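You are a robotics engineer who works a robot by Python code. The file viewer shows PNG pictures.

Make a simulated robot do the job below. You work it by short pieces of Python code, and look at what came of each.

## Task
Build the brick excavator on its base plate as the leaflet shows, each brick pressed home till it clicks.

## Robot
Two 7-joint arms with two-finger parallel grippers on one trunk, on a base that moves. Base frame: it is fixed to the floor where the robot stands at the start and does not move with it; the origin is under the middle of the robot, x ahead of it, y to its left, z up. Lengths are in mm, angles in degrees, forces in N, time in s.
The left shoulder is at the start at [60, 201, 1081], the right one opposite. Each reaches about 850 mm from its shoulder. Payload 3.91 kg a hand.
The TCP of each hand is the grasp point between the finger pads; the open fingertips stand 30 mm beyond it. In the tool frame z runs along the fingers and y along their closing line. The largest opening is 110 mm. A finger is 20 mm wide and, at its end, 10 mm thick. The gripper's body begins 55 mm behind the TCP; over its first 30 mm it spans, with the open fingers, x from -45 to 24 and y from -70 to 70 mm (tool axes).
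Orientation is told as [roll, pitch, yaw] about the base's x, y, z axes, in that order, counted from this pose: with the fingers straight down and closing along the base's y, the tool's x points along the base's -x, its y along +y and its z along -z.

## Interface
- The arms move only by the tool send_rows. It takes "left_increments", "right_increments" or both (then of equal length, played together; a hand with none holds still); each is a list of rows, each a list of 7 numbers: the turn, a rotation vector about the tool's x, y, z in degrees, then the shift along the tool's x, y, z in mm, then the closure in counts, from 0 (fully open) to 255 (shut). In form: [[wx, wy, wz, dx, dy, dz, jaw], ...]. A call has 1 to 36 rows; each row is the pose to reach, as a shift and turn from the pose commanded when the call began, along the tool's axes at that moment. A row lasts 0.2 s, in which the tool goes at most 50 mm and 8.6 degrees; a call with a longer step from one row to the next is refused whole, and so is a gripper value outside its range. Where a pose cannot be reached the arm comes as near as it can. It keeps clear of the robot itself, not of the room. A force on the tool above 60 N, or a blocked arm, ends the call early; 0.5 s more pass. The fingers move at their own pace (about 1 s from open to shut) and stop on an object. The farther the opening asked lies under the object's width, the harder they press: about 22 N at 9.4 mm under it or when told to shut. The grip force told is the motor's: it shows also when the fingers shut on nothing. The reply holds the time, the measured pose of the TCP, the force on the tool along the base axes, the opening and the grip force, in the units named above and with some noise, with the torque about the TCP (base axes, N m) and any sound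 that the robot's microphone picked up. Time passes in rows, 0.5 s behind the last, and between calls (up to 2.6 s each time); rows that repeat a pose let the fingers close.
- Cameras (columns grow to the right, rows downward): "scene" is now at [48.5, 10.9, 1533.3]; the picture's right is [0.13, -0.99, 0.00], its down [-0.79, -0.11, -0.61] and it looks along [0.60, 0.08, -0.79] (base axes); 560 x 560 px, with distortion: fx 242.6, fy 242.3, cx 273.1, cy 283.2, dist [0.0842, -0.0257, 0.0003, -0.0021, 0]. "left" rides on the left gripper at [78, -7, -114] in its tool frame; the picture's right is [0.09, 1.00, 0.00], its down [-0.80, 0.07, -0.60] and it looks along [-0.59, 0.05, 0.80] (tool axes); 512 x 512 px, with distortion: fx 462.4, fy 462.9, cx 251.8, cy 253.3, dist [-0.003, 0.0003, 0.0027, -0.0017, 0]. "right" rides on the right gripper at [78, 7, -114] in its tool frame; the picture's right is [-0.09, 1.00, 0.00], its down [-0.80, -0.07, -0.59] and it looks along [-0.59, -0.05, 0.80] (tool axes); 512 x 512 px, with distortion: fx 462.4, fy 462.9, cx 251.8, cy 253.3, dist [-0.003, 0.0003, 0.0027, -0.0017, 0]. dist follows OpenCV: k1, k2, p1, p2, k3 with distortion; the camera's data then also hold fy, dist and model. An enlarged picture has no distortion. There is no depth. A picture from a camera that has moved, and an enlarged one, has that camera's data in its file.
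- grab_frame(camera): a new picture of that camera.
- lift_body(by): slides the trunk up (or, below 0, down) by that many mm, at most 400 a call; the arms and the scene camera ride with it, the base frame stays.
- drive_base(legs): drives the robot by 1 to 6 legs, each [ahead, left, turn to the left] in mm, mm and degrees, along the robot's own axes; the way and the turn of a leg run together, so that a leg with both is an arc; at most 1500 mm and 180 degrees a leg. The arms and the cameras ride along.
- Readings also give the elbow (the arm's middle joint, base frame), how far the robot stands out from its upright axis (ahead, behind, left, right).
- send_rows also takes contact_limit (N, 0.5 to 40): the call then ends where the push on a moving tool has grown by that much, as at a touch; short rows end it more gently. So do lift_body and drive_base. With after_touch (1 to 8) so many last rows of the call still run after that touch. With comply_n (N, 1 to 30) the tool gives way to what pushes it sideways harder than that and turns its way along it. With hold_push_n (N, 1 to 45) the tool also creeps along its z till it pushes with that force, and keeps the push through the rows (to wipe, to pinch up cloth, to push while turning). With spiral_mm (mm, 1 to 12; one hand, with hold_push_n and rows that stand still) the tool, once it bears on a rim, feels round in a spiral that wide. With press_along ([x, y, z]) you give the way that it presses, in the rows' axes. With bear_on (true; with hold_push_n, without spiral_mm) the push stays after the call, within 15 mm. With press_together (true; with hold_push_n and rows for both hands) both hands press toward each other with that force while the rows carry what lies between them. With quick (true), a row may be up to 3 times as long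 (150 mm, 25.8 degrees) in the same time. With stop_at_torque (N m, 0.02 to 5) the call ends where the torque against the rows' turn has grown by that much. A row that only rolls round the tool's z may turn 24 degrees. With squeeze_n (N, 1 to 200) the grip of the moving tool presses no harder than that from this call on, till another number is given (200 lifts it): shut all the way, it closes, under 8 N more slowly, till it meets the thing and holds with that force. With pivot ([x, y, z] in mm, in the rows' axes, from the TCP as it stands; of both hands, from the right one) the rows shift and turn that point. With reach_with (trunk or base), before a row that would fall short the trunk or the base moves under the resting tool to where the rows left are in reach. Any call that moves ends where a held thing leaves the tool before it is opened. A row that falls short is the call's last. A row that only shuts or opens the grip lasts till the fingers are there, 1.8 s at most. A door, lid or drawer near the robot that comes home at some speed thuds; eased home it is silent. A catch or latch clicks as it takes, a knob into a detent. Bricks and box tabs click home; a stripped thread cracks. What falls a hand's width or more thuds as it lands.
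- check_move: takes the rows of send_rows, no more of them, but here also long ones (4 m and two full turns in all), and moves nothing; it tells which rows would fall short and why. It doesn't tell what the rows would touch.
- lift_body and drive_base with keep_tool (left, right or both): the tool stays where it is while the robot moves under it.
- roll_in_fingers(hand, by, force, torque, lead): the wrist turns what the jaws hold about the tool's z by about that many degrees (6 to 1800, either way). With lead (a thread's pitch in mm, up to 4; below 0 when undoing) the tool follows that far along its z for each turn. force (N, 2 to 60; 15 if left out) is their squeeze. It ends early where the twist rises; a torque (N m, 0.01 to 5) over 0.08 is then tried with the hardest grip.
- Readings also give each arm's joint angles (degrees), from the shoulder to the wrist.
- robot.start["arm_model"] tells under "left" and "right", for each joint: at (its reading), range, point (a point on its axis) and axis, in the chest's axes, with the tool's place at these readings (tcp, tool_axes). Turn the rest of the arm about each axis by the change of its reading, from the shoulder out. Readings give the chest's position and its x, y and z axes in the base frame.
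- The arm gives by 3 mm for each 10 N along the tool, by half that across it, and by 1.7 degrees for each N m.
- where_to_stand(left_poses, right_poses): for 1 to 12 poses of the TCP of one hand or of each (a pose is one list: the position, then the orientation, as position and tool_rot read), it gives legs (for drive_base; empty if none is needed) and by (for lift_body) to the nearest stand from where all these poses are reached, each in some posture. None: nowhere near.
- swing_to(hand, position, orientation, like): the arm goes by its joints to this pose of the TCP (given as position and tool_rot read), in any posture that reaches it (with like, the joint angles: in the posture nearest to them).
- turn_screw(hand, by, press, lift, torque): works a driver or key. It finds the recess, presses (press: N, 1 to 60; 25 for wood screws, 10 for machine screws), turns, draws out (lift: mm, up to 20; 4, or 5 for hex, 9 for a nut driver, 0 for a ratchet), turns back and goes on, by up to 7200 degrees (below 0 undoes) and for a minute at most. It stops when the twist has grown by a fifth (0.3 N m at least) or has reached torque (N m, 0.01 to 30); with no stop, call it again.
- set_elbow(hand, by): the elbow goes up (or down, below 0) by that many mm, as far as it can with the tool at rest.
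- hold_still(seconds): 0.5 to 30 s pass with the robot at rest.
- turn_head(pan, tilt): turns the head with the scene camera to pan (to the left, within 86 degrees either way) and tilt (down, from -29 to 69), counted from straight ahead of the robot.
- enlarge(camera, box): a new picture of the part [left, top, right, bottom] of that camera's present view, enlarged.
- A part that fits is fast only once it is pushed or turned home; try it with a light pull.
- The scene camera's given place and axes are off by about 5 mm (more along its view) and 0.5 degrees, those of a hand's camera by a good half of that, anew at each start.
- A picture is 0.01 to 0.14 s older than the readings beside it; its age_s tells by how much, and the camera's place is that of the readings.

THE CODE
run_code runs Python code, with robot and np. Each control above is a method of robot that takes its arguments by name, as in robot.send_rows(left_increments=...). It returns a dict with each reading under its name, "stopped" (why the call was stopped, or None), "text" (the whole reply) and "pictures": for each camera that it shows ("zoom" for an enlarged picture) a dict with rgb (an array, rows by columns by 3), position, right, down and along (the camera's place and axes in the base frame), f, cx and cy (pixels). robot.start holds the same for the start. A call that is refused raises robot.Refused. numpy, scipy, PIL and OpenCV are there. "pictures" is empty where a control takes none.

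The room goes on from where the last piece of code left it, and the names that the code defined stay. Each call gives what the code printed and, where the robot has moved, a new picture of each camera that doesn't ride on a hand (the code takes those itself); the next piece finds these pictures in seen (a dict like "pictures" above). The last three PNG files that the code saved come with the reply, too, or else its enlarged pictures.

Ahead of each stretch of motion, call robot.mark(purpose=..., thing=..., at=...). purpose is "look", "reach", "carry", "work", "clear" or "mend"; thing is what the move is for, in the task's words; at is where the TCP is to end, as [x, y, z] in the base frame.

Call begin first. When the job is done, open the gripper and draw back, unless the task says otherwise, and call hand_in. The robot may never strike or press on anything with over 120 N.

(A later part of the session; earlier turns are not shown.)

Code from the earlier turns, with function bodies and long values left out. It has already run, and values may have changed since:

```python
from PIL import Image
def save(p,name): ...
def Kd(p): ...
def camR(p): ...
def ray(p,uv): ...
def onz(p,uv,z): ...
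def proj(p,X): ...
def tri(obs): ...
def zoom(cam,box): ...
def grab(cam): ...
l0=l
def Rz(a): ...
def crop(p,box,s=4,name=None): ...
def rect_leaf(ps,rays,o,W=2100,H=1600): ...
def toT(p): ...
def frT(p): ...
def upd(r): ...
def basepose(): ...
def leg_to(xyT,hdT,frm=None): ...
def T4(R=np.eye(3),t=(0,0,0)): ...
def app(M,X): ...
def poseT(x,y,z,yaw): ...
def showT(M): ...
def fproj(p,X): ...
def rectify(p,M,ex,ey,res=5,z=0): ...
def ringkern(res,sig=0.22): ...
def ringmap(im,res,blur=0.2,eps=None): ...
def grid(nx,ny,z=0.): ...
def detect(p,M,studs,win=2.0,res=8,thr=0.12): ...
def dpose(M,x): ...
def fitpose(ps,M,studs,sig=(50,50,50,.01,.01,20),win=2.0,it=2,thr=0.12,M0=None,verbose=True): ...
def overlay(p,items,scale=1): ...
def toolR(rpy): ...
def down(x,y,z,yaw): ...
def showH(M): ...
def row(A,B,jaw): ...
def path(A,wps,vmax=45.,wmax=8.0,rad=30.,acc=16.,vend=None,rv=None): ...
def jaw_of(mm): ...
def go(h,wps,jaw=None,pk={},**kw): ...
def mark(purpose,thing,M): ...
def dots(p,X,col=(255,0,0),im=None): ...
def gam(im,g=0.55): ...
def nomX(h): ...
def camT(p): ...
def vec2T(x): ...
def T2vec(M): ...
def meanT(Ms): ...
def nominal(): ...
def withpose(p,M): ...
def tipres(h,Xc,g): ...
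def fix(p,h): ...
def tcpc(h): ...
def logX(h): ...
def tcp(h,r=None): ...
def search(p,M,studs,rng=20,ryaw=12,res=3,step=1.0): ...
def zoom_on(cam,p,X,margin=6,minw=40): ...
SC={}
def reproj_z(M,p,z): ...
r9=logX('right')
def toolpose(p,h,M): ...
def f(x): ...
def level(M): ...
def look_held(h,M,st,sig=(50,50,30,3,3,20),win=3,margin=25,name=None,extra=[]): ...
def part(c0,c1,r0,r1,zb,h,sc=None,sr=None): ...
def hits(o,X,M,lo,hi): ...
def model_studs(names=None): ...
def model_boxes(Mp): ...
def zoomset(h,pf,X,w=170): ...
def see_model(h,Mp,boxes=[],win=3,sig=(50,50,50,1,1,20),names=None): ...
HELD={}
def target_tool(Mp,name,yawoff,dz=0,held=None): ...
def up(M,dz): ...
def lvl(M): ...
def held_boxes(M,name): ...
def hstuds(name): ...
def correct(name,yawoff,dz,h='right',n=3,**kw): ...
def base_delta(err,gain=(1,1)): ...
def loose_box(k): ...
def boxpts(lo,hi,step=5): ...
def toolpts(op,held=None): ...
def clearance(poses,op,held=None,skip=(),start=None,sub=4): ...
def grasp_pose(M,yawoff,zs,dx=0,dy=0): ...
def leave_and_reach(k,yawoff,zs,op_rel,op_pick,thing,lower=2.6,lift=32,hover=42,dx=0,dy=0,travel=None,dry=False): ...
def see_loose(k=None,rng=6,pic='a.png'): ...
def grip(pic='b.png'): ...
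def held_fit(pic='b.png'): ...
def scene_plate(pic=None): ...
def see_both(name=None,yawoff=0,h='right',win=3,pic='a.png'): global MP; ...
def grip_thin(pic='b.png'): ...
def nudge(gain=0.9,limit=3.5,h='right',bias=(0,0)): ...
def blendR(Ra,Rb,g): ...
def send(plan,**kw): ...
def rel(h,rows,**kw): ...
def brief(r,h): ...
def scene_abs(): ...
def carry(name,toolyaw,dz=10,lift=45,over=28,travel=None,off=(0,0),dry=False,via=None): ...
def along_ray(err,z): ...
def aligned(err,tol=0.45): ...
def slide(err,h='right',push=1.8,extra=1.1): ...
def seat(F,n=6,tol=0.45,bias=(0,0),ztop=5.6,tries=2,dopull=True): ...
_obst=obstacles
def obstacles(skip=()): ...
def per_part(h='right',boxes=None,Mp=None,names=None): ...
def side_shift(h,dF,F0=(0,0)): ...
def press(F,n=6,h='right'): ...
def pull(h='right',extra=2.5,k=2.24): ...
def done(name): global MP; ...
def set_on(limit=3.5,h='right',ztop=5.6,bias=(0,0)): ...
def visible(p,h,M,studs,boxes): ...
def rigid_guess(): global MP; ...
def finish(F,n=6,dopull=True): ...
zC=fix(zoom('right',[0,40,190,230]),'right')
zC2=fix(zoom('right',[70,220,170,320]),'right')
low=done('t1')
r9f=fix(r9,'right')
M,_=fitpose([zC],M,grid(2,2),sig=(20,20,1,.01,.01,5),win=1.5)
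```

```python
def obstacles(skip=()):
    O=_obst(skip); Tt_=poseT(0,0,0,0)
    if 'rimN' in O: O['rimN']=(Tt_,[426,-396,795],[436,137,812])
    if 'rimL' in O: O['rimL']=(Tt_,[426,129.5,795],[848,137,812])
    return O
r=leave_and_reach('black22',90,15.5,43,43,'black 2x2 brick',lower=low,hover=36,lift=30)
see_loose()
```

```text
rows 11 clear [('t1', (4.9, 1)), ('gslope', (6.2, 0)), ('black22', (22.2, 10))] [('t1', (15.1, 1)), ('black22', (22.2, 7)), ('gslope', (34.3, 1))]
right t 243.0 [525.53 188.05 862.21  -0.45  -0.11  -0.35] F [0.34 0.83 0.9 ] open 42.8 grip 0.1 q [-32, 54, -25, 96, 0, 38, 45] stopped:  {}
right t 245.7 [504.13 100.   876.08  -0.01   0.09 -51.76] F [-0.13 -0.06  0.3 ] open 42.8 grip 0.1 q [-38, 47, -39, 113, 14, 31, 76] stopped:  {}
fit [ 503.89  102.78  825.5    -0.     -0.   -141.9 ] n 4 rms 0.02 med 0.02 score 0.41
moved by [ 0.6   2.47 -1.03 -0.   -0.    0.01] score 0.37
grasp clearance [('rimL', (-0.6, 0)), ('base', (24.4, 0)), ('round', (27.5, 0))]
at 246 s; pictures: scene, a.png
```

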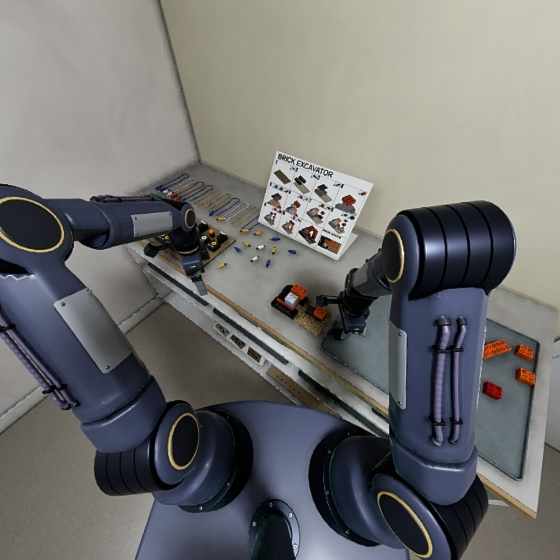

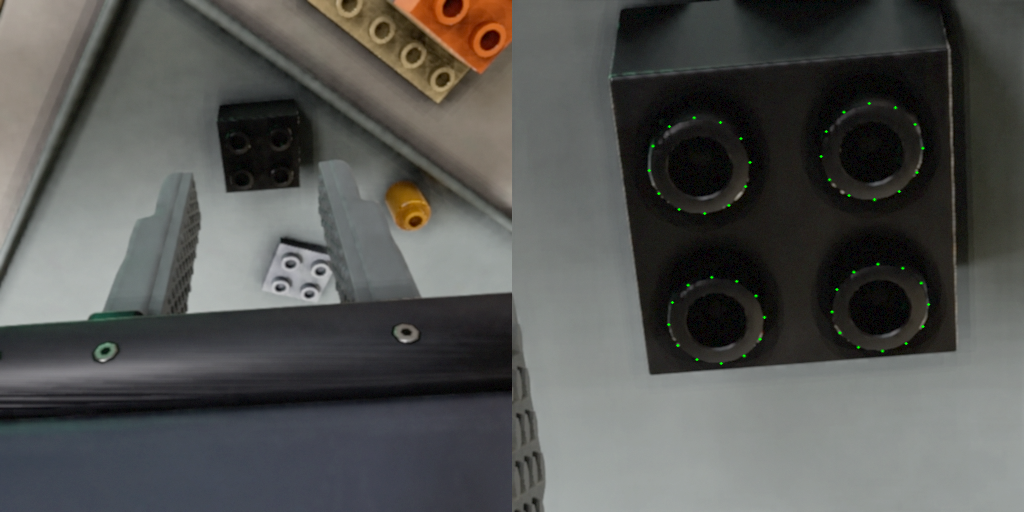

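```python
pf=fix(grab('right'),'right'); print('rim',toT(onz(pf,[(200,5),(300,82),(400,153)],807))[:,1])
HELD['zs']=16.3; HELD['dy']=2.0
G=grasp_pose(SC['black22'],90,HELD['zs'],0,HELD['dy']); X=toT(app(G,[[sx*10,sy*31.5,30] for sx in(1,-1) for sy in(1,-1)])); print(X[:,1].max(),X[0,2])
assert X[:,1].max()<129
scene_plate()
grip()
r=carry('t2',90,over=28,dz=10)
if r: err=see_both(win=5)
```

```text
rim [134.36 132.24 131.86]
128.51304951245626 811.8034447639744
scene: plate against belief [-0.2  -0.32 -0.05 -0.09 -0.31  0.05] n 41 med 0.04
right t 247.7 [504.53 101.65 843.29   0.09  -0.07 -52.07] F [-0.5  -0.44  0.6 ] open 30.5 grip 22.5 q [-34, 51, -36, 112, 16, 27, 75] stopped:  {}
in hand [ 1.03  0.08 16.73 -0.   -0.04 -0.02] n 4 rms 0.071
part turned 0 target [524.7  186.3  883.93   0.     0.    -0.67] rows 11 clear [('t1', (6.3, 8)), ('rimL', (24.9, 0)), ('gslope', (25.5, 8))] fingers at home [('t1', (5.9, 0)), ('gslope', (25.1, 0)), ('boom1', (32.8, 0))]
right t 250.4 [522.19 184.67 894.04   0.14  -0.19  -0.76] F [-0.07  0.35  0.8 ] open 30.5 grip 21.7 q [-33, 50, -26, 97, 0, 41, 45] stopped:  {}
held [ 1.22  0.08 16.49  0.   -0.06  0.16] n 4 rms 0.054
fit [508.36 250.93 808.56   0.11  -0.55 -90.6 ] n 19 rms 0.08 med 0.05 score 0.60
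>> held part against its place (col,row,up,rx,ry,rz): [ 2.65 -2.52 10.72  0.14  0.69 -0.32]
at 250 s; pictures: scene, b.png, a.png
```

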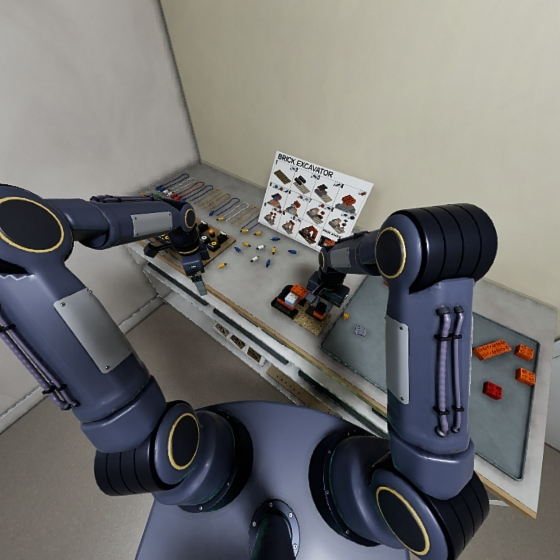

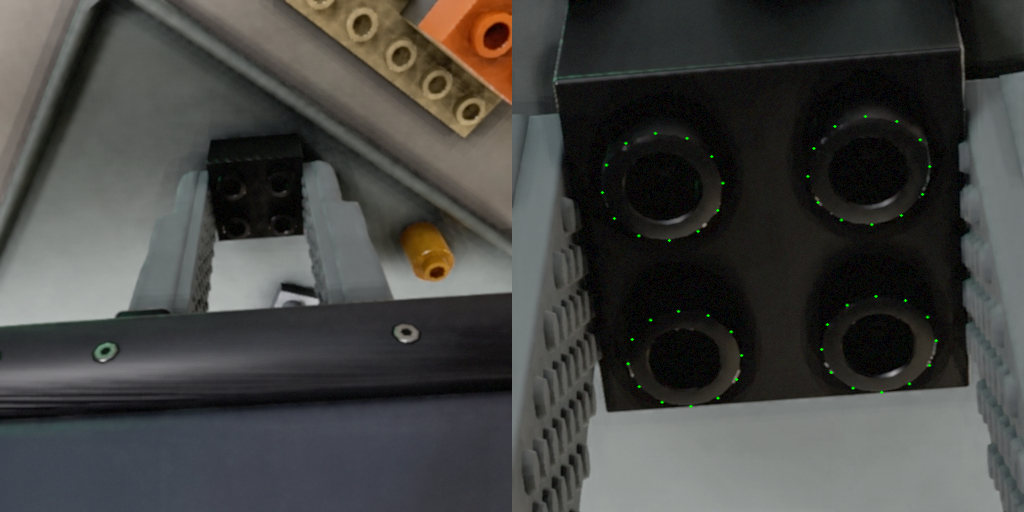

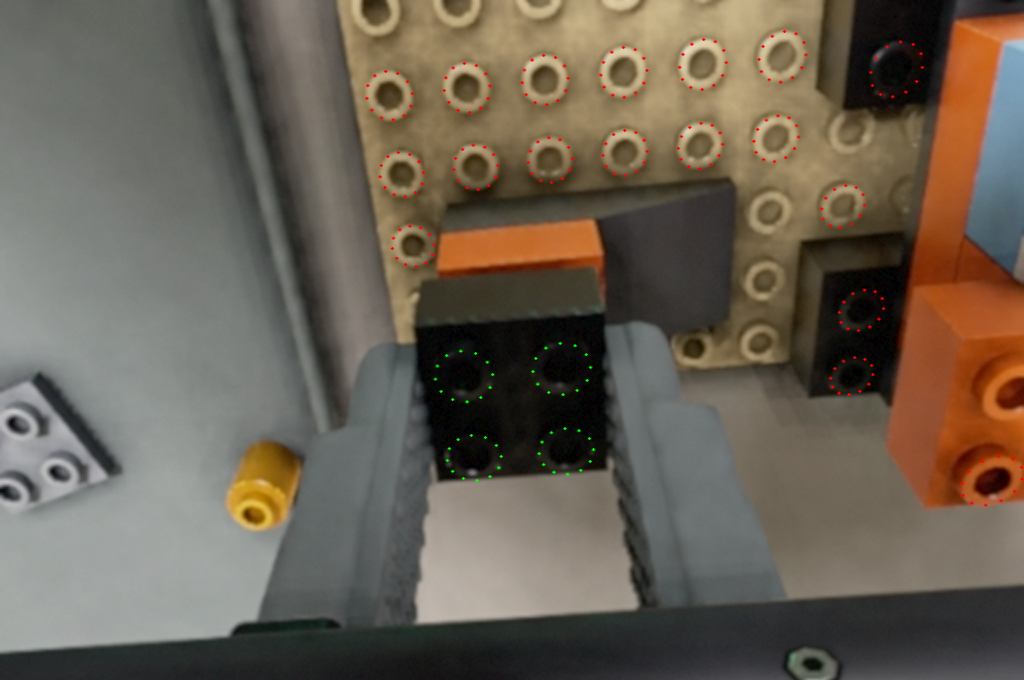

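```python
OPT=dict(names=['base'],tilt=0.15)
def see_model(h,Mp,boxes=[],win=3,names=None):
    p=grab(h); pf=fix(p,h); S=model_studs(OPT['names']); v=visible(pf,h,Mp,S,model_boxes(Mp)+boxes); S=S[v]
    zs=zoomset(h,pf,app(Mp,S))
    M,inf=fitpose(zs,Mp,S,sig=(50,50,50,OPT['tilt'],OPT['tilt'],20),win=win,it=2,M0=level(Mp),thr=.2)
    return M,S,pf,inf
err=see_both()
ok=seat(19,n=5)
```

```text
held [ 1.24  0.08 16.47  0.   -0.06  0.16] n 4 rms 0.055
fit [508.38 250.97 808.33   0.03  -0.1  -90.46] n 14 rms 0.04 med 0.03 score 0.65
>> held part against its place (col,row,up,rx,ry,rz): [ 2.18 -2.81 11.51  0.22  0.24 -0.46]
right t 252.0 [525.83 185.98 887.32   0.02  -0.16  -0.13] F [-0.39  0.91 -0.9 ] open 30.5 grip 22.1 q [-33, 51, -25, 96, 0, 41, 45] stopped: stopped in row 6 (right hand): the force on the tool changed by as much as was asked; the  {}
held [ 1.15  0.07 16.6  -0.01 -0.06  0.16] n 4 rms 0.057
fit [509.52 249.97 809.18   0.03  -0.11 -90.45] n 14 rms 0.04 med 0.03 score 0.65
>> held part against its place (col,row,up,rx,ry,rz): [-0.1  -0.26  3.81  0.19  0.14  0.16]
LOG hover [ 2.18 -2.81] got [-0.1  -0.26  3.81]
right t 253.2 [525.66 186.23 884.     0.04  -0.15  -0.32] F [-0.26 -0.11 19.4 ] open 30.5 grip 22.2 q [-32, 52, -25, 96, 0, 40, 45] stopped:  {'heard': 'click'}
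held [ 1.15  0.09 16.58  0.   -0.06  0.16] n 4 rms 0.052
fit [509.35 250.29 809.26   0.02  -0.11 -90.59] n 14 rms 0.04 med 0.03 score 0.65
>> held part against its place (col,row,up,rx,ry,rz): [-0.1  -0.12  0.44  0.19  0.15  0.11]
right t 254.0 [525.37 184.77 886.58  -0.19  -0.12  -0.27] F [-0.69 -0.91 -1.3 ] open 30.5 grip 22.3 q [-33, 51, -25, 96, 0, 41, 45] stopped:  {}
held [ 1.12  0.09 16.62  0.   -0.06  0.15] n 4 rms 0.057
fit [508.85 248.25 810.91  -0.01  -0.37 -90.34] n 14 rms 0.09 med 0.06 score 0.64
>> held part against its place (col,row,up,rx,ry,rz): [-0.27 -0.19  1.04  0.19  0.18 -0.08]
CAME OFF
at 254 s; pictures: scene, a.png
```

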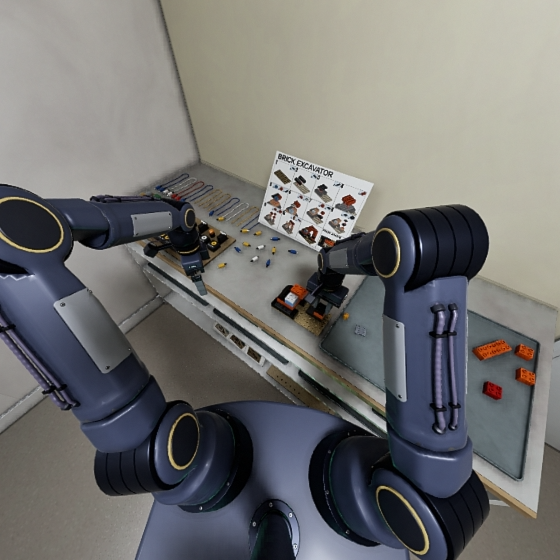

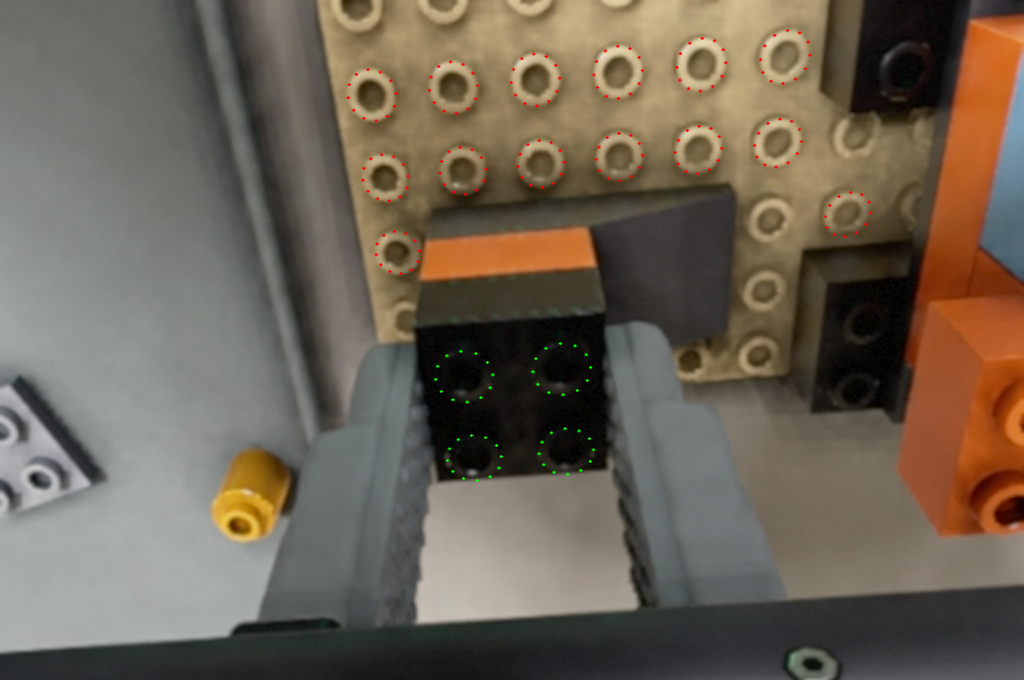

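```python
OPT['tilt']=2; err=see_both(pic=None); OPT['tilt']=0.15
zz=zoom('right',[195,80,315,200]); save(dict(rgb=gam(zz['rgb'],.6)),'a.png')
def finish(F,n=6,dopull=True):
    r=press(F,n); clicked='click' in str(r.get('heard'))
    if clicked: rigid_guess()
    t0=OPT['tilt']; OPT['tilt']=2
    err=see_both(); z0_=err[2]; ok=clicked and err[2]<0.9
    if ok and dopull:
        r=pull(extra=2.6); rigid_guess(); err=see_both(); ok=err[2]-z0_<0.4
        print('HOME' if ok else 'CAME OFF')
    else: print('HOME, not pulled' if ok else 'NOT HOME')
    OPT['tilt']=t0; return ok
```

```text
held [ 1.1   0.09 16.65  0.   -0.06  0.16] n 4 rms 0.054
fit [508.96 248.27 810.48   0.22  -1.3  -90.55] n 14 rms 0.03 med 0.02 score 0.65
>> held part against its place (col,row,up,rx,ry,rz): [ 0.64  0.18  0.33 -0.04  1.11  0.13]
at 254 s; pictures: a.png
```

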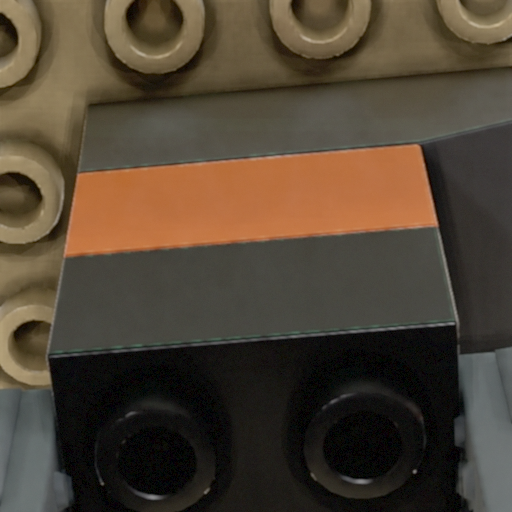

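```python
low=done('t2')
r=leave_and_reach('gray',90,20.6,43,45,'grey 2x2 plate',lower=low,hover=32,lift=30)
see_loose()
```

```text
lifted 2.3
rows 8 clear [('t2', (3.8, 1)), ('t1', (9.8, 0)), ('gray', (23.3, 7))] [('t2', (17.0, 0)), ('gray', (23.5, 4)), ('round', (24.1, 4))]
right t 254.9 [526.22 187.13 885.72  -0.13  -0.08  -0.32] F [ 0.63  0.5  -0.3 ] open 42.6 grip 0.1 q [-33, 51, -25, 96, 0, 41, 45] stopped:  {}
right t 256.8 [556.97  50.81 865.64   0.04   0.04  16.9 ] F [-0.65 -0.28  0.8 ] open 44.5 grip 0.0 q [-15, 42, -24, 108, -8, 32, 16] stopped:  {}
fit [559.72  52.21 813.16   0.    -0.   -73.26] n 4 rms 0.01 med 0.01 score 0.65
moved by [ 0.06 -0.56 -0.34  0.   -0.   -0.2 ] score 0.58
grasp clearance [('round', (16.9, 0)), ('rimL', (40.4, 0)), ('t2', (51.3, 0))]
at 257 s; pictures: scene, a.png
```

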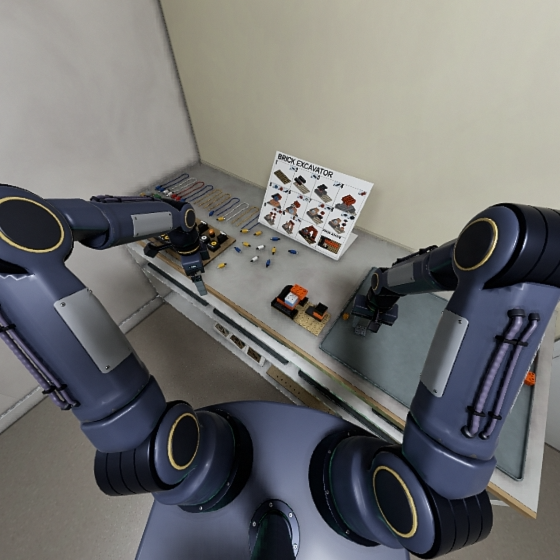

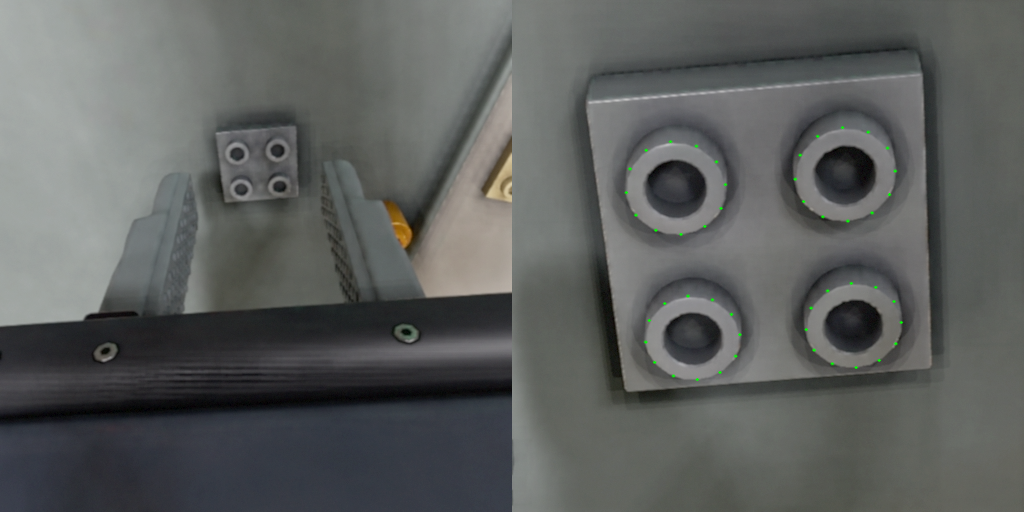

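```python
scene_plate()
grip_thin()
r=carry('t3',90,over=26,dz=10,lift=50)
if r: err=see_both(win=5)
```

```text
scene: plate against belief [-1.51  1.55  0.41 -0.01 -0.18 -0.01] n 44 med 0.04
right t 257.9 [562.28  52.61 836.06   0.02   0.1   16.88] F [ 0.33 -0.24 -0.5 ] open 44.5 grip 0.0 q [-13, 46, -23, 107, -8, 28, 16] stopped:  {}
fit [560.95  52.08 812.77   0.    -0.   -73.19] n 4 rms 0.02 med 0.02 score 0.63
moved by [ 1.23 -0.13 -0.39  0.   -0.    0.07] score 0.56
grasp clearance [('round', (16.7, 0)), ('rimL', (40.4, 0)), ('t2', (51.6, 0))]
right t 259.0 [560.27  52.89 833.4   -0.08   0.15  16.89] F [-0.47 -0.35 -0.1 ] open 30.9 grip 22.4 q [-13, 47, -23, 107, -8, 28, 16] stopped:  {}
in hand [-0.16  0.09 19.68  0.   -0.03  0.15] n 4 rms 0.045
part turned 0 target [524.19 184.03 893.28   0.     0.    -0.41] rows 8 clear [('t2', (6.1, 5)), ('t1', (25.3, 5)), ('round', (27.0, 0))] fingers at home [('t2', (-0.7, 0)), ('t1', (15.3, 0)), ('boom1', (32.6, 0))]
right t 260.9 [524.99 185.82 904.24  -0.07  -0.1   -0.48] F [ 0.74 -0.3   0.5 ] open 30.9 grip 22.1 q [-34, 49, -26, 96, 0, 43, 45] stopped:  {}
held [-0.21  0.1  19.75  0.   -0.06  0.05] n 4 rms 0.050
fit [509.82 250.73 808.52   0.15  -0.05 -90.5 ] n 24 rms 0.04 med 0.02 score 0.66
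>> held part against its place (col,row,up,rx,ry,rz): [ 0.77  0.19 11.86  0.   -0.01 -0.02]
at 261 s; pictures: scene, b.png, a.png
```

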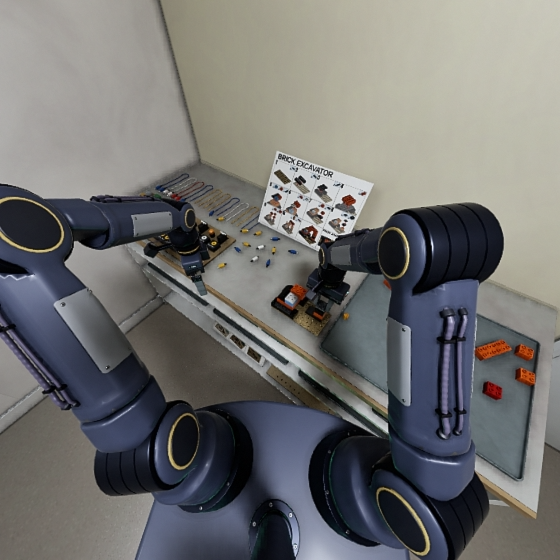

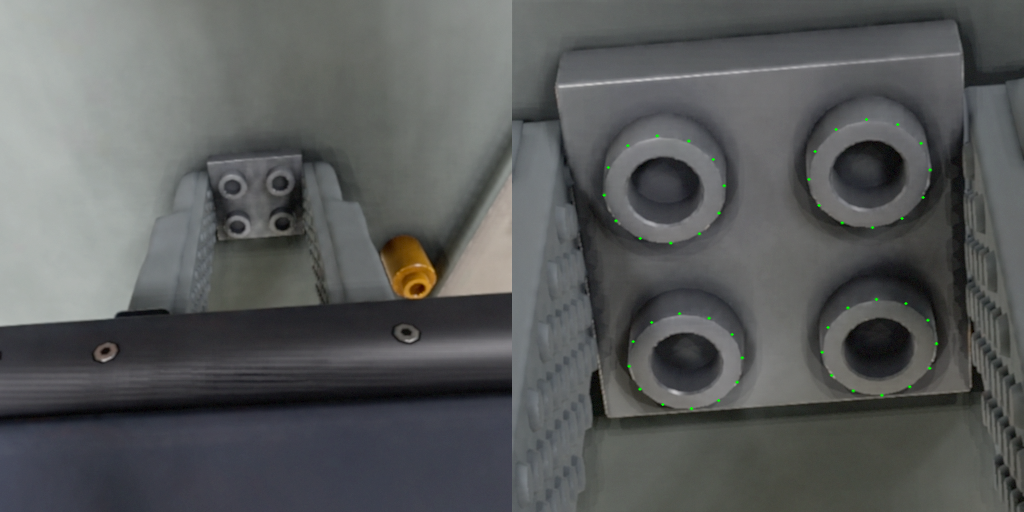

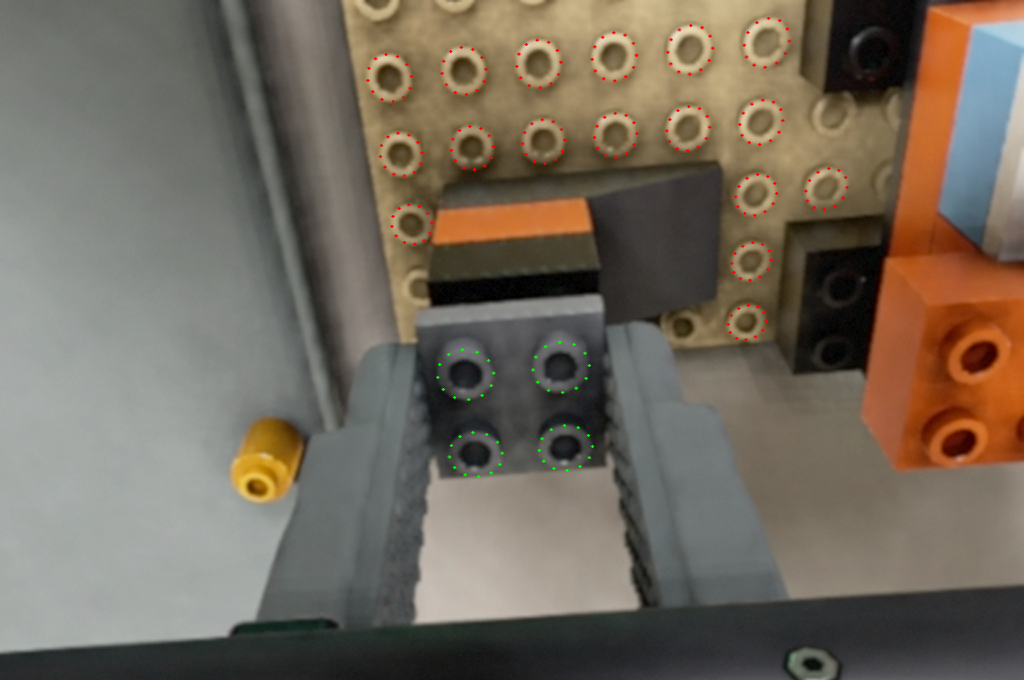

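```python
OPT['extra']=1.5
def finish(F,n=6,dopull=True):
    r=press(F,n); clicked='click' in str(r.get('heard'))
    if clicked: rigid_guess()
    t0=OPT['tilt']; OPT['tilt']=2
    err=see_both(); z0_=err[2]; ok=clicked and err[2]<1.0
    if ok and dopull:
        r=pull(extra=OPT['extra']); rigid_guess(); err=see_both(); ok=err[2]-z0_<0.45
        print('HOME' if ok else 'CAME OFF')
    else: print('HOME, not pulled' if ok else 'NOT HOME')
    OPT['tilt']=t0; return ok
ok=seat(18,n=5)
```

```text
right t 262.4 [525.3  185.11 896.55  -0.06  -0.03  -0.41] F [ 0.   0.  -0.8] open 30.9 grip 22.1 q [-33, 50, -26, 96, 0, 42, 45] stopped: stopped in row 5 (right hand): the force on the tool changed by as much as was asked; the  {}
held [-0.21  0.1  19.75  0.   -0.06  0.06] n 4 rms 0.049
fit [510.16 249.27 808.91   0.08  -0.09 -90.42] n 15 rms 0.04 med 0.02 score 0.65
>> held part against its place (col,row,up,rx,ry,rz): [ 0.07 -0.08  3.77  0.02  0.03 -0.04]
LOG hover [0.77 0.19] got [ 0.07 -0.08  3.77]
right t 263.6 [525.26 186.28 894.43   0.15  -0.18  -0.42] F [-1.12 -1.17 19.7 ] open 30.9 grip 21.8 q [-33, 50, -26, 96, 0, 42, 45] stopped:  {'heard': 'click'}
held [-0.24  0.08 19.78  0.   -0.05  0.05] n 4 rms 0.046
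fit [510.28 250.45 810.05   0.35  -0.28 -90.48] n 14 rms 0.03 med 0.02 score 0.65
>> held part against its place (col,row,up,rx,ry,rz): [ 0.22  0.22  0.19 -0.12  0.42  0.01]
right t 264.4 [524.01 185.96 896.31  -0.27   0.02  -0.46] F [-0.09  0.58 -1.6 ] open 30.9 grip 22.6 q [-34, 50, -26, 96, 0, 42, 45] stopped:  {}
held [-0.24  0.09 19.78  0.   -0.05  0.05] n 4 rms 0.046
fit [509.02 249.28 810.98   0.25  -1.06 -90.57] n 14 rms 0.03 med 0.02 score 0.65
>> held part against its place (col,row,up,rx,ry,rz): [ 0.37  0.14  0.31 -0.21  0.78  0.06]
HOME
at 264 s; pictures: scene, a.png
```

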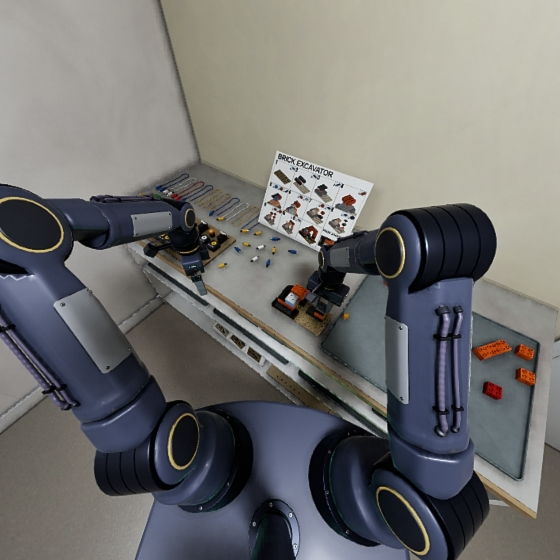

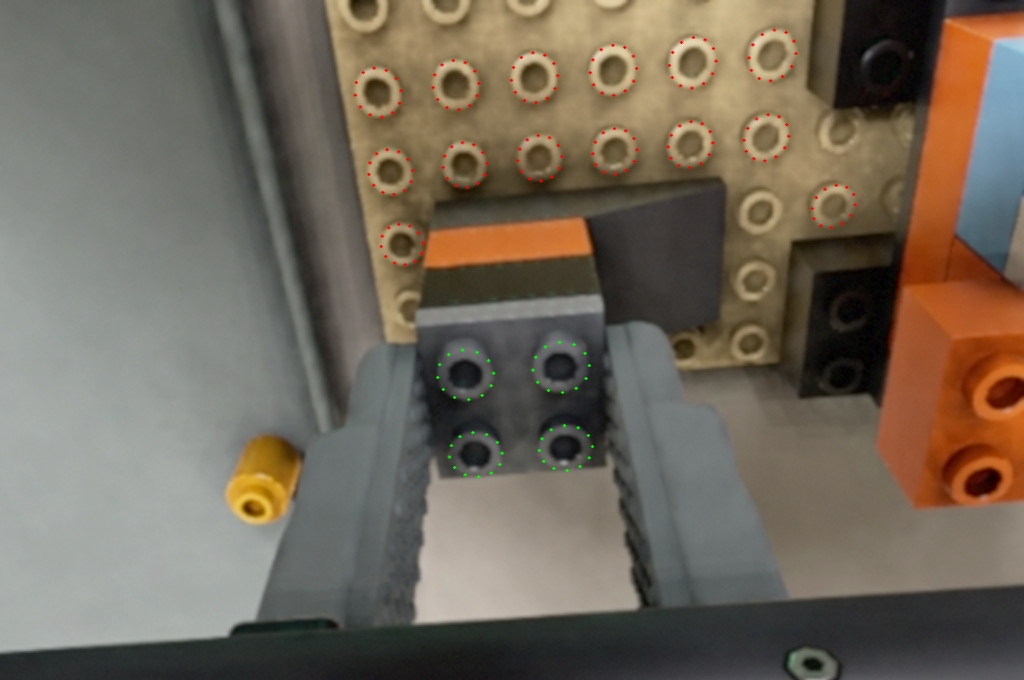

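```python
low=done('t3')
r=leave_and_reach('o23A',180,16.3,43,43,'orange 2x3 brick',lower=low,hover=36,lift=22,dx=-8.5)
see_loose()
```

```text
lifted 2.5
rows 13 clear [('t2', (4.8, 0)), ('t3', (4.8, 0)), ('t1', (18.8, 0))] [('t3', (18.9, 0)), ('o23A', (23.0, 9)), ('t2', (23.5, 0))]
right t 265.2 [523.53 185.26 894.02  -0.28   0.01  -0.48] F [-0.86 -0.52  0.3 ] open 42.9 grip 0.0 q [-33, 50, -26, 96, 0, 42, 45] stopped:  {}
right t 268.8 [806.4   48.63 877.75   0.16  -0.27  64.94] F [-0.13  0.48  1.  ] open 42.9 grip 0.1 q [10, 66, -8, 39, -13, 70, -45] stopped:  {}
fit [ 801.81   41.53  826.45    0.      0.   -115.17] n 6 rms 0.01 med 0.01 score 0.64
moved by [ 1.61 -1.01  0.15  0.    0.   -0.25] score 0.56
grasp clearance [('rimF', (3.3, 0)), ('rimL', (57.8, 0)), ('round', (174.1, 0))]
at 269 s; pictures: scene, a.png
```

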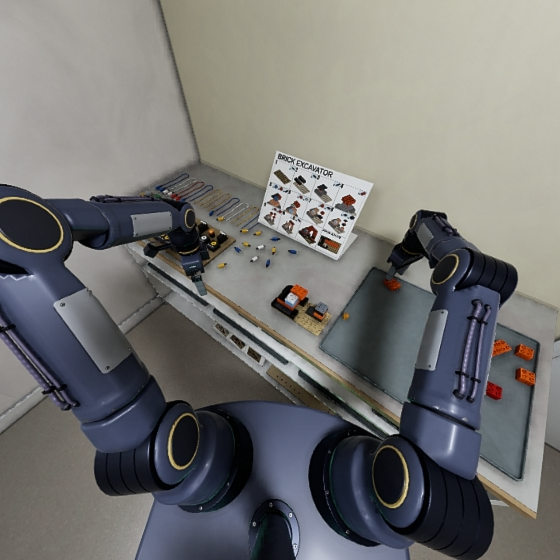

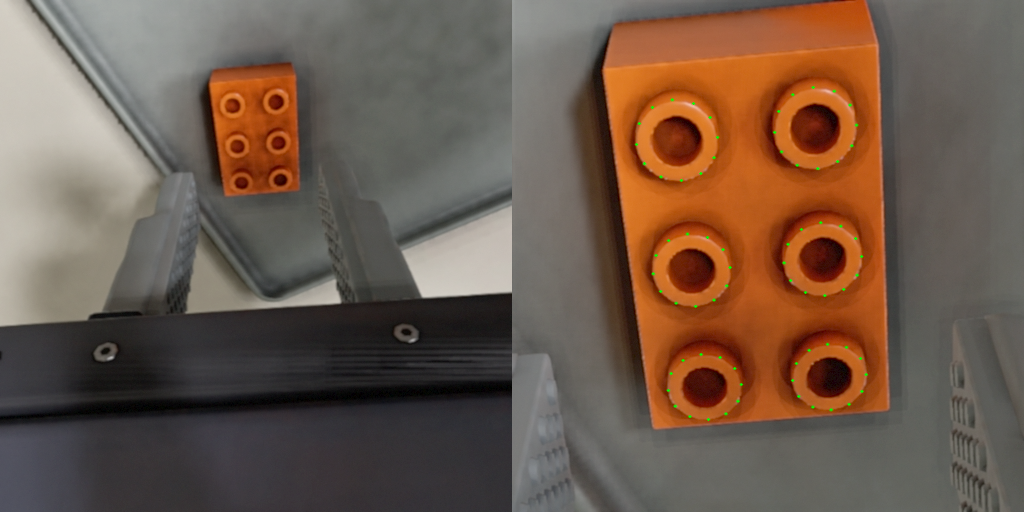

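```python
pf=fix(grab('right'),'right'); print('far rim X',toT(onz(pf,[(40,20),(100,90),(160,163)],808))[:,0])
G=grasp_pose(SC['o23A'],180,HELD['zs'],HELD['dx']); X=toT(app(G,[[sx*10,sy*31.5,30] for sx in(1,-1) for sy in(1,-1)])); print(X[:,0].max(),X[0,2])
scene_plate()
grip()
OPT['names']=None; OPT['tilt']=0.5
r=carry('boom2',180,over=28,dz=10,lift=50)
if r: err=see_both(win=5)
```

```text
far rim X [850.32 848.46 847.04]
838.1913833686116 812.7537895652547
scene: plate against belief [-1.18 -0.82 -0.07 -0.02 -0.26  0.02] n 44 med 0.03
right t 270.8 [804.49  51.07 844.33  -0.02  -0.09  65.03] F [0.13 0.06 0.5 ] open 30.3 grip 22.1 q [11, 70, -8, 39, -13, 67, -44] stopped:  {}
in hand [ 9.25  0.1  17.23  0.01 -0.03  0.01] n 6 rms 0.035
part turned 0 target [525.3  266.38 929.22   0.     0.    89.44] rows 13 clear [('boom1', (6.3, 10)), ('white', (19.1, 10)), ('blue', (25.5, 10))] fingers at home [('boom1', (6.4, 0)), ('white', (19.2, 0)), ('blue', (25.6, 0))]
right t 274.3 [524.62 266.75 939.46  -0.06  -0.04  88.98] F [-0.07  0.89  0.1 ] open 30.3 grip 21.8 q [-25, 52, -3, 80, -19, 57, -25] stopped:  {}
held [ 9.22  0.1  17.28 -0.   -0.05  0.05] n 6 rms 0.044
fit [510.29 248.61 811.17   0.32  -0.33 -90.58] n 16 rms 0.06 med 0.04 score 0.55
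>> held part against its place (col,row,up,rx,ry,rz): [-0.45 -1.38  8.58 -0.27  0.41 -0.49]
at 274 s; pictures: scene, b.png, a.png
```

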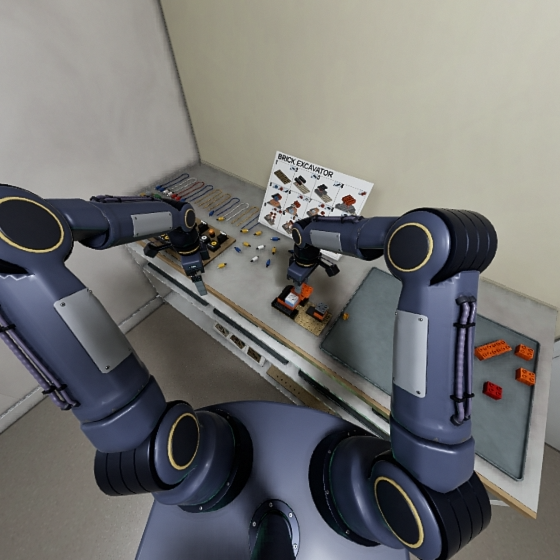

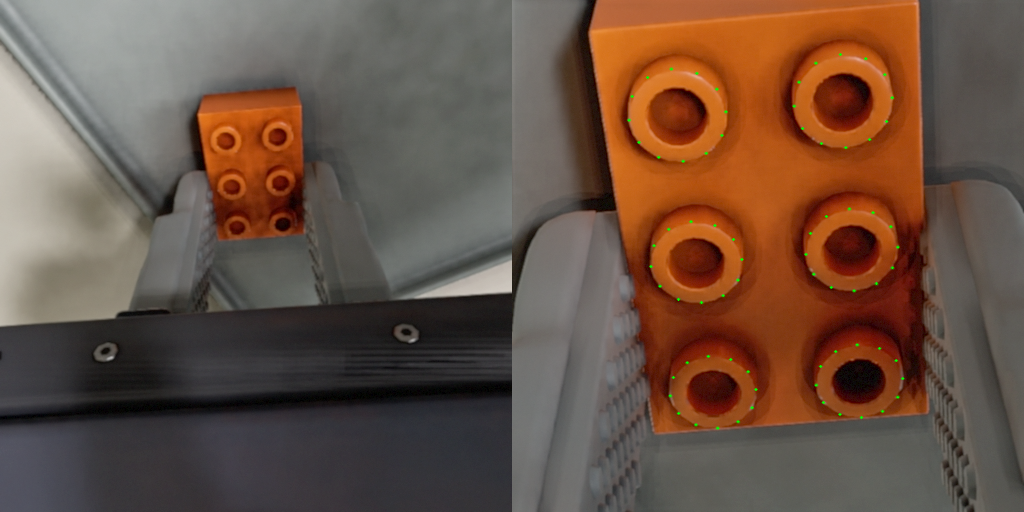

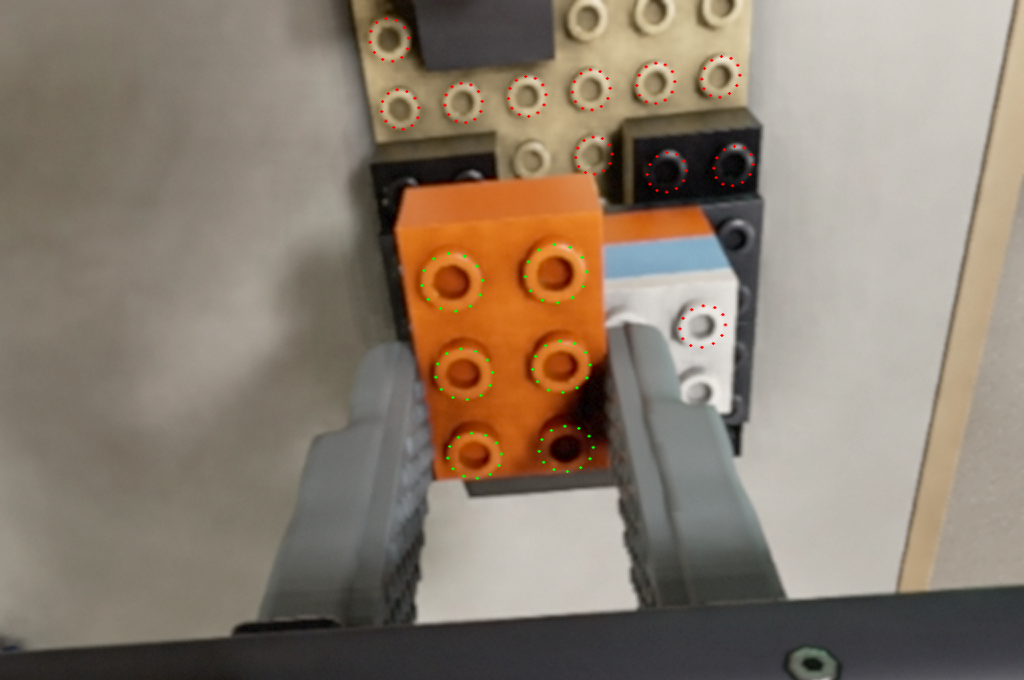

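```python
OPT['extra']=2.2
ok=seat(18,n=5)
```

```text
right t 276.0 [525.22 264.01 933.54   0.1    0.04  89.64] F [0.  0.  0.2] open 30.3 grip 21.6 q [-25, 52, -3, 80, -19, 56, -26] stopped: stopped in row 6 (right hand): the force on the tool changed by as much as was asked; the  {}
held [ 9.19  0.1  17.34  0.   -0.04  0.04] n 6 rms 0.036
fit [508.41 248.1  809.3    0.15  -0.32 -90.4 ] n 11 rms 0.05 med 0.03 score 0.55
>> held part against its place (col,row,up,rx,ry,rz): [ 1.76  0.85  4.49 -0.25  0.32  0.01]
LOG hover [-0.45 -1.38] got [1.76 0.85 4.49]
right t 276.9 [525.22 268.88 932.2    0.04   0.07  89.54] F [ 0.72 -2.23  5.  ] open 30.3 grip 22.0 q [-25, 53, -3, 80, -20, 57, -25] stopped:  {}
held [ 9.21  0.1  17.3  -0.   -0.05  0.05] n 6 rms 0.041
no studs
>> held part against its place (col,row,up,rx,ry,rz): [-3.09  0.82  3.23 -0.19  0.29 -0.11]
right t 278.0 [524.04 266.85 932.73  -0.18  -0.22  89.63] F [0.99 1.65 3.1 ] open 30.3 grip 22.1 q [-25, 52, -3, 81, -20, 56, -25] stopped:  {}
held [ 9.2   0.1  17.31  0.   -0.05  0.04] n 6 rms 0.040
fit [508.47 249.57 809.52   0.26  -0.3  -90.29] n 13 rms 0.05 med 0.03 score 0.53
>> held part against its place (col,row,up,rx,ry,rz): [ 0.33 -0.09  3.43 -0.08  0.57 -0.13]
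right t 279.4 [524.4  266.55 928.6   -0.03  -0.22  89.69] F [-0.97 -0.26 20.2 ] open 30.3 grip 22.0 q [-24, 53, -3, 80, -20, 56, -25] stopped:  {'heard': 'click'}
held [ 9.18  0.1  17.34  0.   -0.05  0.06] n 6 rms 0.042
fit [508.55 249.22 808.66   0.19  -0.32 -90.24] n 11 rms 0.05 med 0.03 score 0.55
>> held part against its place (col,row,up,rx,ry,rz): [ 0.3   0.01  0.16 -0.16  0.58 -0.12]
right t 280.3 [524.21 265.99 930.73   0.04   0.05  89.57] F [-0.78  0.21 -1.9 ] open 30.3 grip 22.3 q [-25, 53, -3, 81, -20, 56, -25] stopped:  {}
held [ 9.19  0.1  17.32  0.   -0.05  0.05] n 6 rms 0.041
fit [508.21 248.25 810.75   0.15  -0.47 -90.36] n 11 rms 0.06 med 0.04 score 0.55
>> held part against its place (col,row,up,rx,ry,rz): [ 0.21  0.03  0.29 -0.19  0.47 -0.13]
HOME
at 280 s; pictures: scene, a.png
```

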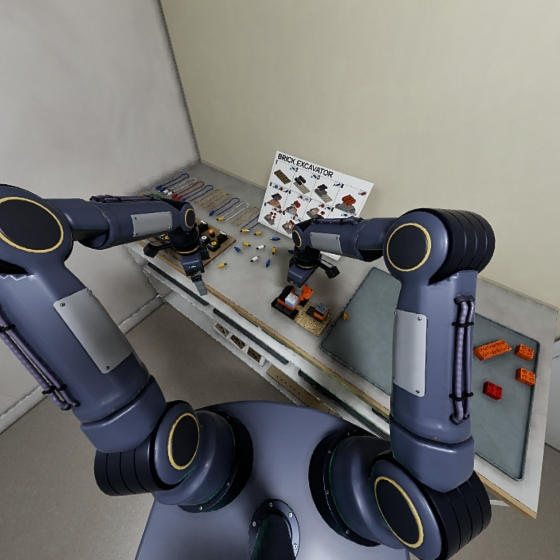

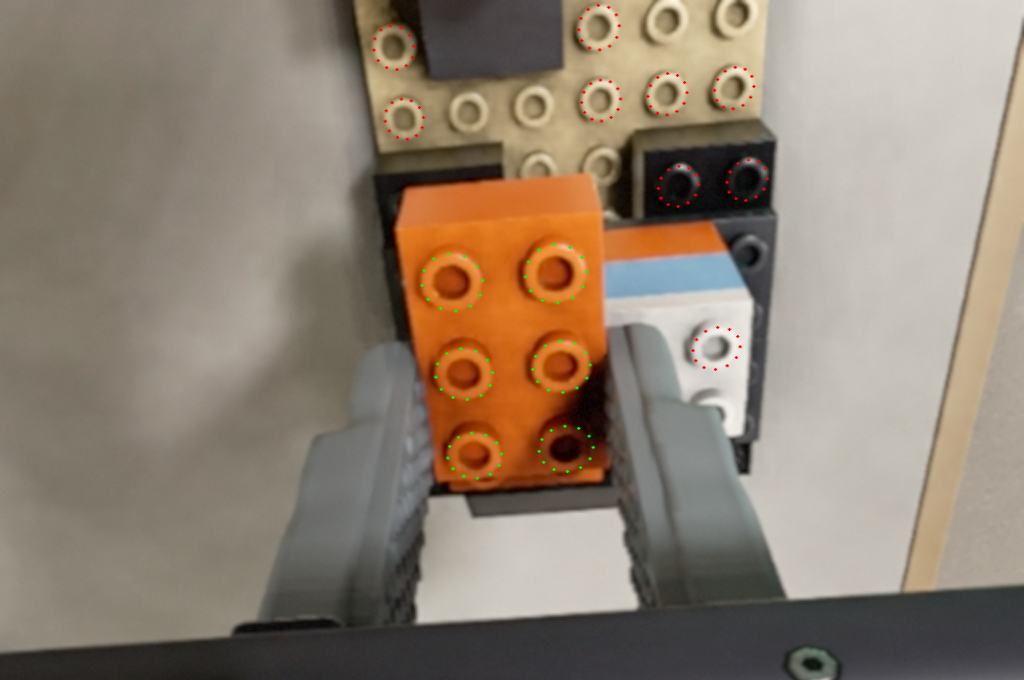

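```python
def see_model(h,Mp,boxes=[],win=3,names=None):
    p=grab(h); pf=fix(p,h); S=model_studs(OPT['names']); v=visible(pf,h,Mp,S,model_boxes(Mp)+boxes); S=S[v]
    zs=zoomset(h,pf,app(Mp,S))
    for w in (max(win,4.5),7):
        M,inf=fitpose(zs,Mp,S,sig=(50,50,50,OPT['tilt'],OPT['tilt'],20),win=w,it=3,M0=level(Mp),thr=.25)
        if inf['n']>=max(4,0.5*len(S)) and inf['rms']<0.2: break
    else: raise RuntimeError('model fit failed')
    return M,S,pf,inf
low=done('boom2')
r=leave_and_reach('o22C',180,15.8,43,44,'orange 2x2 brick',lower=low,hover=36,lift=30)
see_loose()
```

```text
lifted 1.0
rows 20 clear [('boom2', (4.8, 1)), ('boom1', (10.1, 0)), ('white', (21.4, 0))] [('boom2', (21.4, 0)), ('o22C', (22.6, 16)), ('o22B', (37.8, 16))]
right t 281.1 [524.06 265.45 930.26  -0.02   0.11  89.56] F [-0.11  0.26 -0.4 ] open 42.7 grip 0.0 q [-25, 53, -3, 81, -20, 56, -25] stopped:  {}
right t 286.1 [ 699.3  -360.76  878.64   -0.04    0.12   95.62] F [-0.09  1.11  0.5 ] open 43.7 grip 0.1 q [50, 41, -7, 68, -8, 55, -117] stopped:  {}
fit [ 697.33 -360.62  827.12    0.      0.    -84.55] n 4 rms 0.01 med 0.00 score 0.54
moved by [-2.07  0.54  0.82  0.    0.    0.02] score 0.50
grasp clearance [('rimR', (12.7, 0)), ('o22B', (28.9, 0)), ('o26', (39.5, 0))]
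at 286 s; pictures: scene, a.png
```

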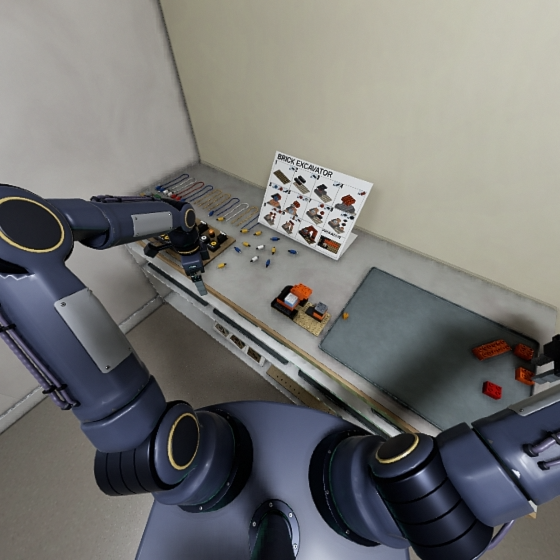

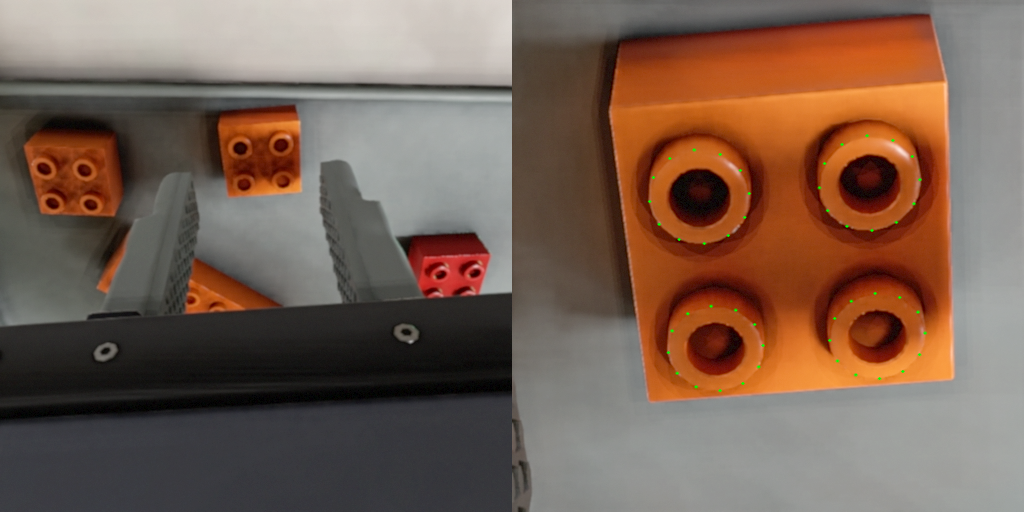

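```python
save(dict(rgb=gam(zoom('scene',[265,272,335,342])['rgb'],.8)),'c.png')
scene_plate()
grip()
OPT.update(names=['base'],tilt=0.15,extra=1.5)
r=carry('t4',90,over=26,dz=10,lift=50)
if r: err=see_both(win=5)
```

```text
scene: plate against belief [-1.82  0.17 -0.15  0.01 -0.28 -0.07] n 44 med 0.03
right t 288.9 [ 698.09 -360.77  843.17    0.17   -0.06   95.45] F [0.  0.  0.7] open 30.5 grip 21.7 q [51, 44, -7, 68, -8, 51, -117] stopped:  {}
in hand [-0.07  0.09 15.78  0.   -0.03 -0.09] n 4 rms 0.037
part turned 270 target [523.75 184.06 908.58   0.     0.    -0.45] rows 18 clear [('t3', (6.3, 15)), ('t2', (12.7, 15)), ('boom2', (16.8, 15))] fingers at home [('t3', (5.0, 0)), ('t2', (11.4, 0)), ('boom2', (16.8, 0))]
right t 293.5 [523.06 182.64 915.91   0.08   0.13  -0.31] F [-0.58 -0.09 -0.4 ] open 30.5 grip 22.2 q [-38, 48, -31, 96, 5, 45, 41] stopped:  {}
held [-0.21  0.08 16.    0.   -0.06 -0.03] n 4 rms 0.048
fit [507.99 247.46 807.74   0.09  -0.08 -90.32] n 16 rms 0.04 med 0.03 score 0.65
>> held part against its place (col,row,up,rx,ry,rz): [ 0.77 -0.25  8.85 -0.16  0.16  0.05]
at 294 s; pictures: scene, c.png, b.png, a.png
```

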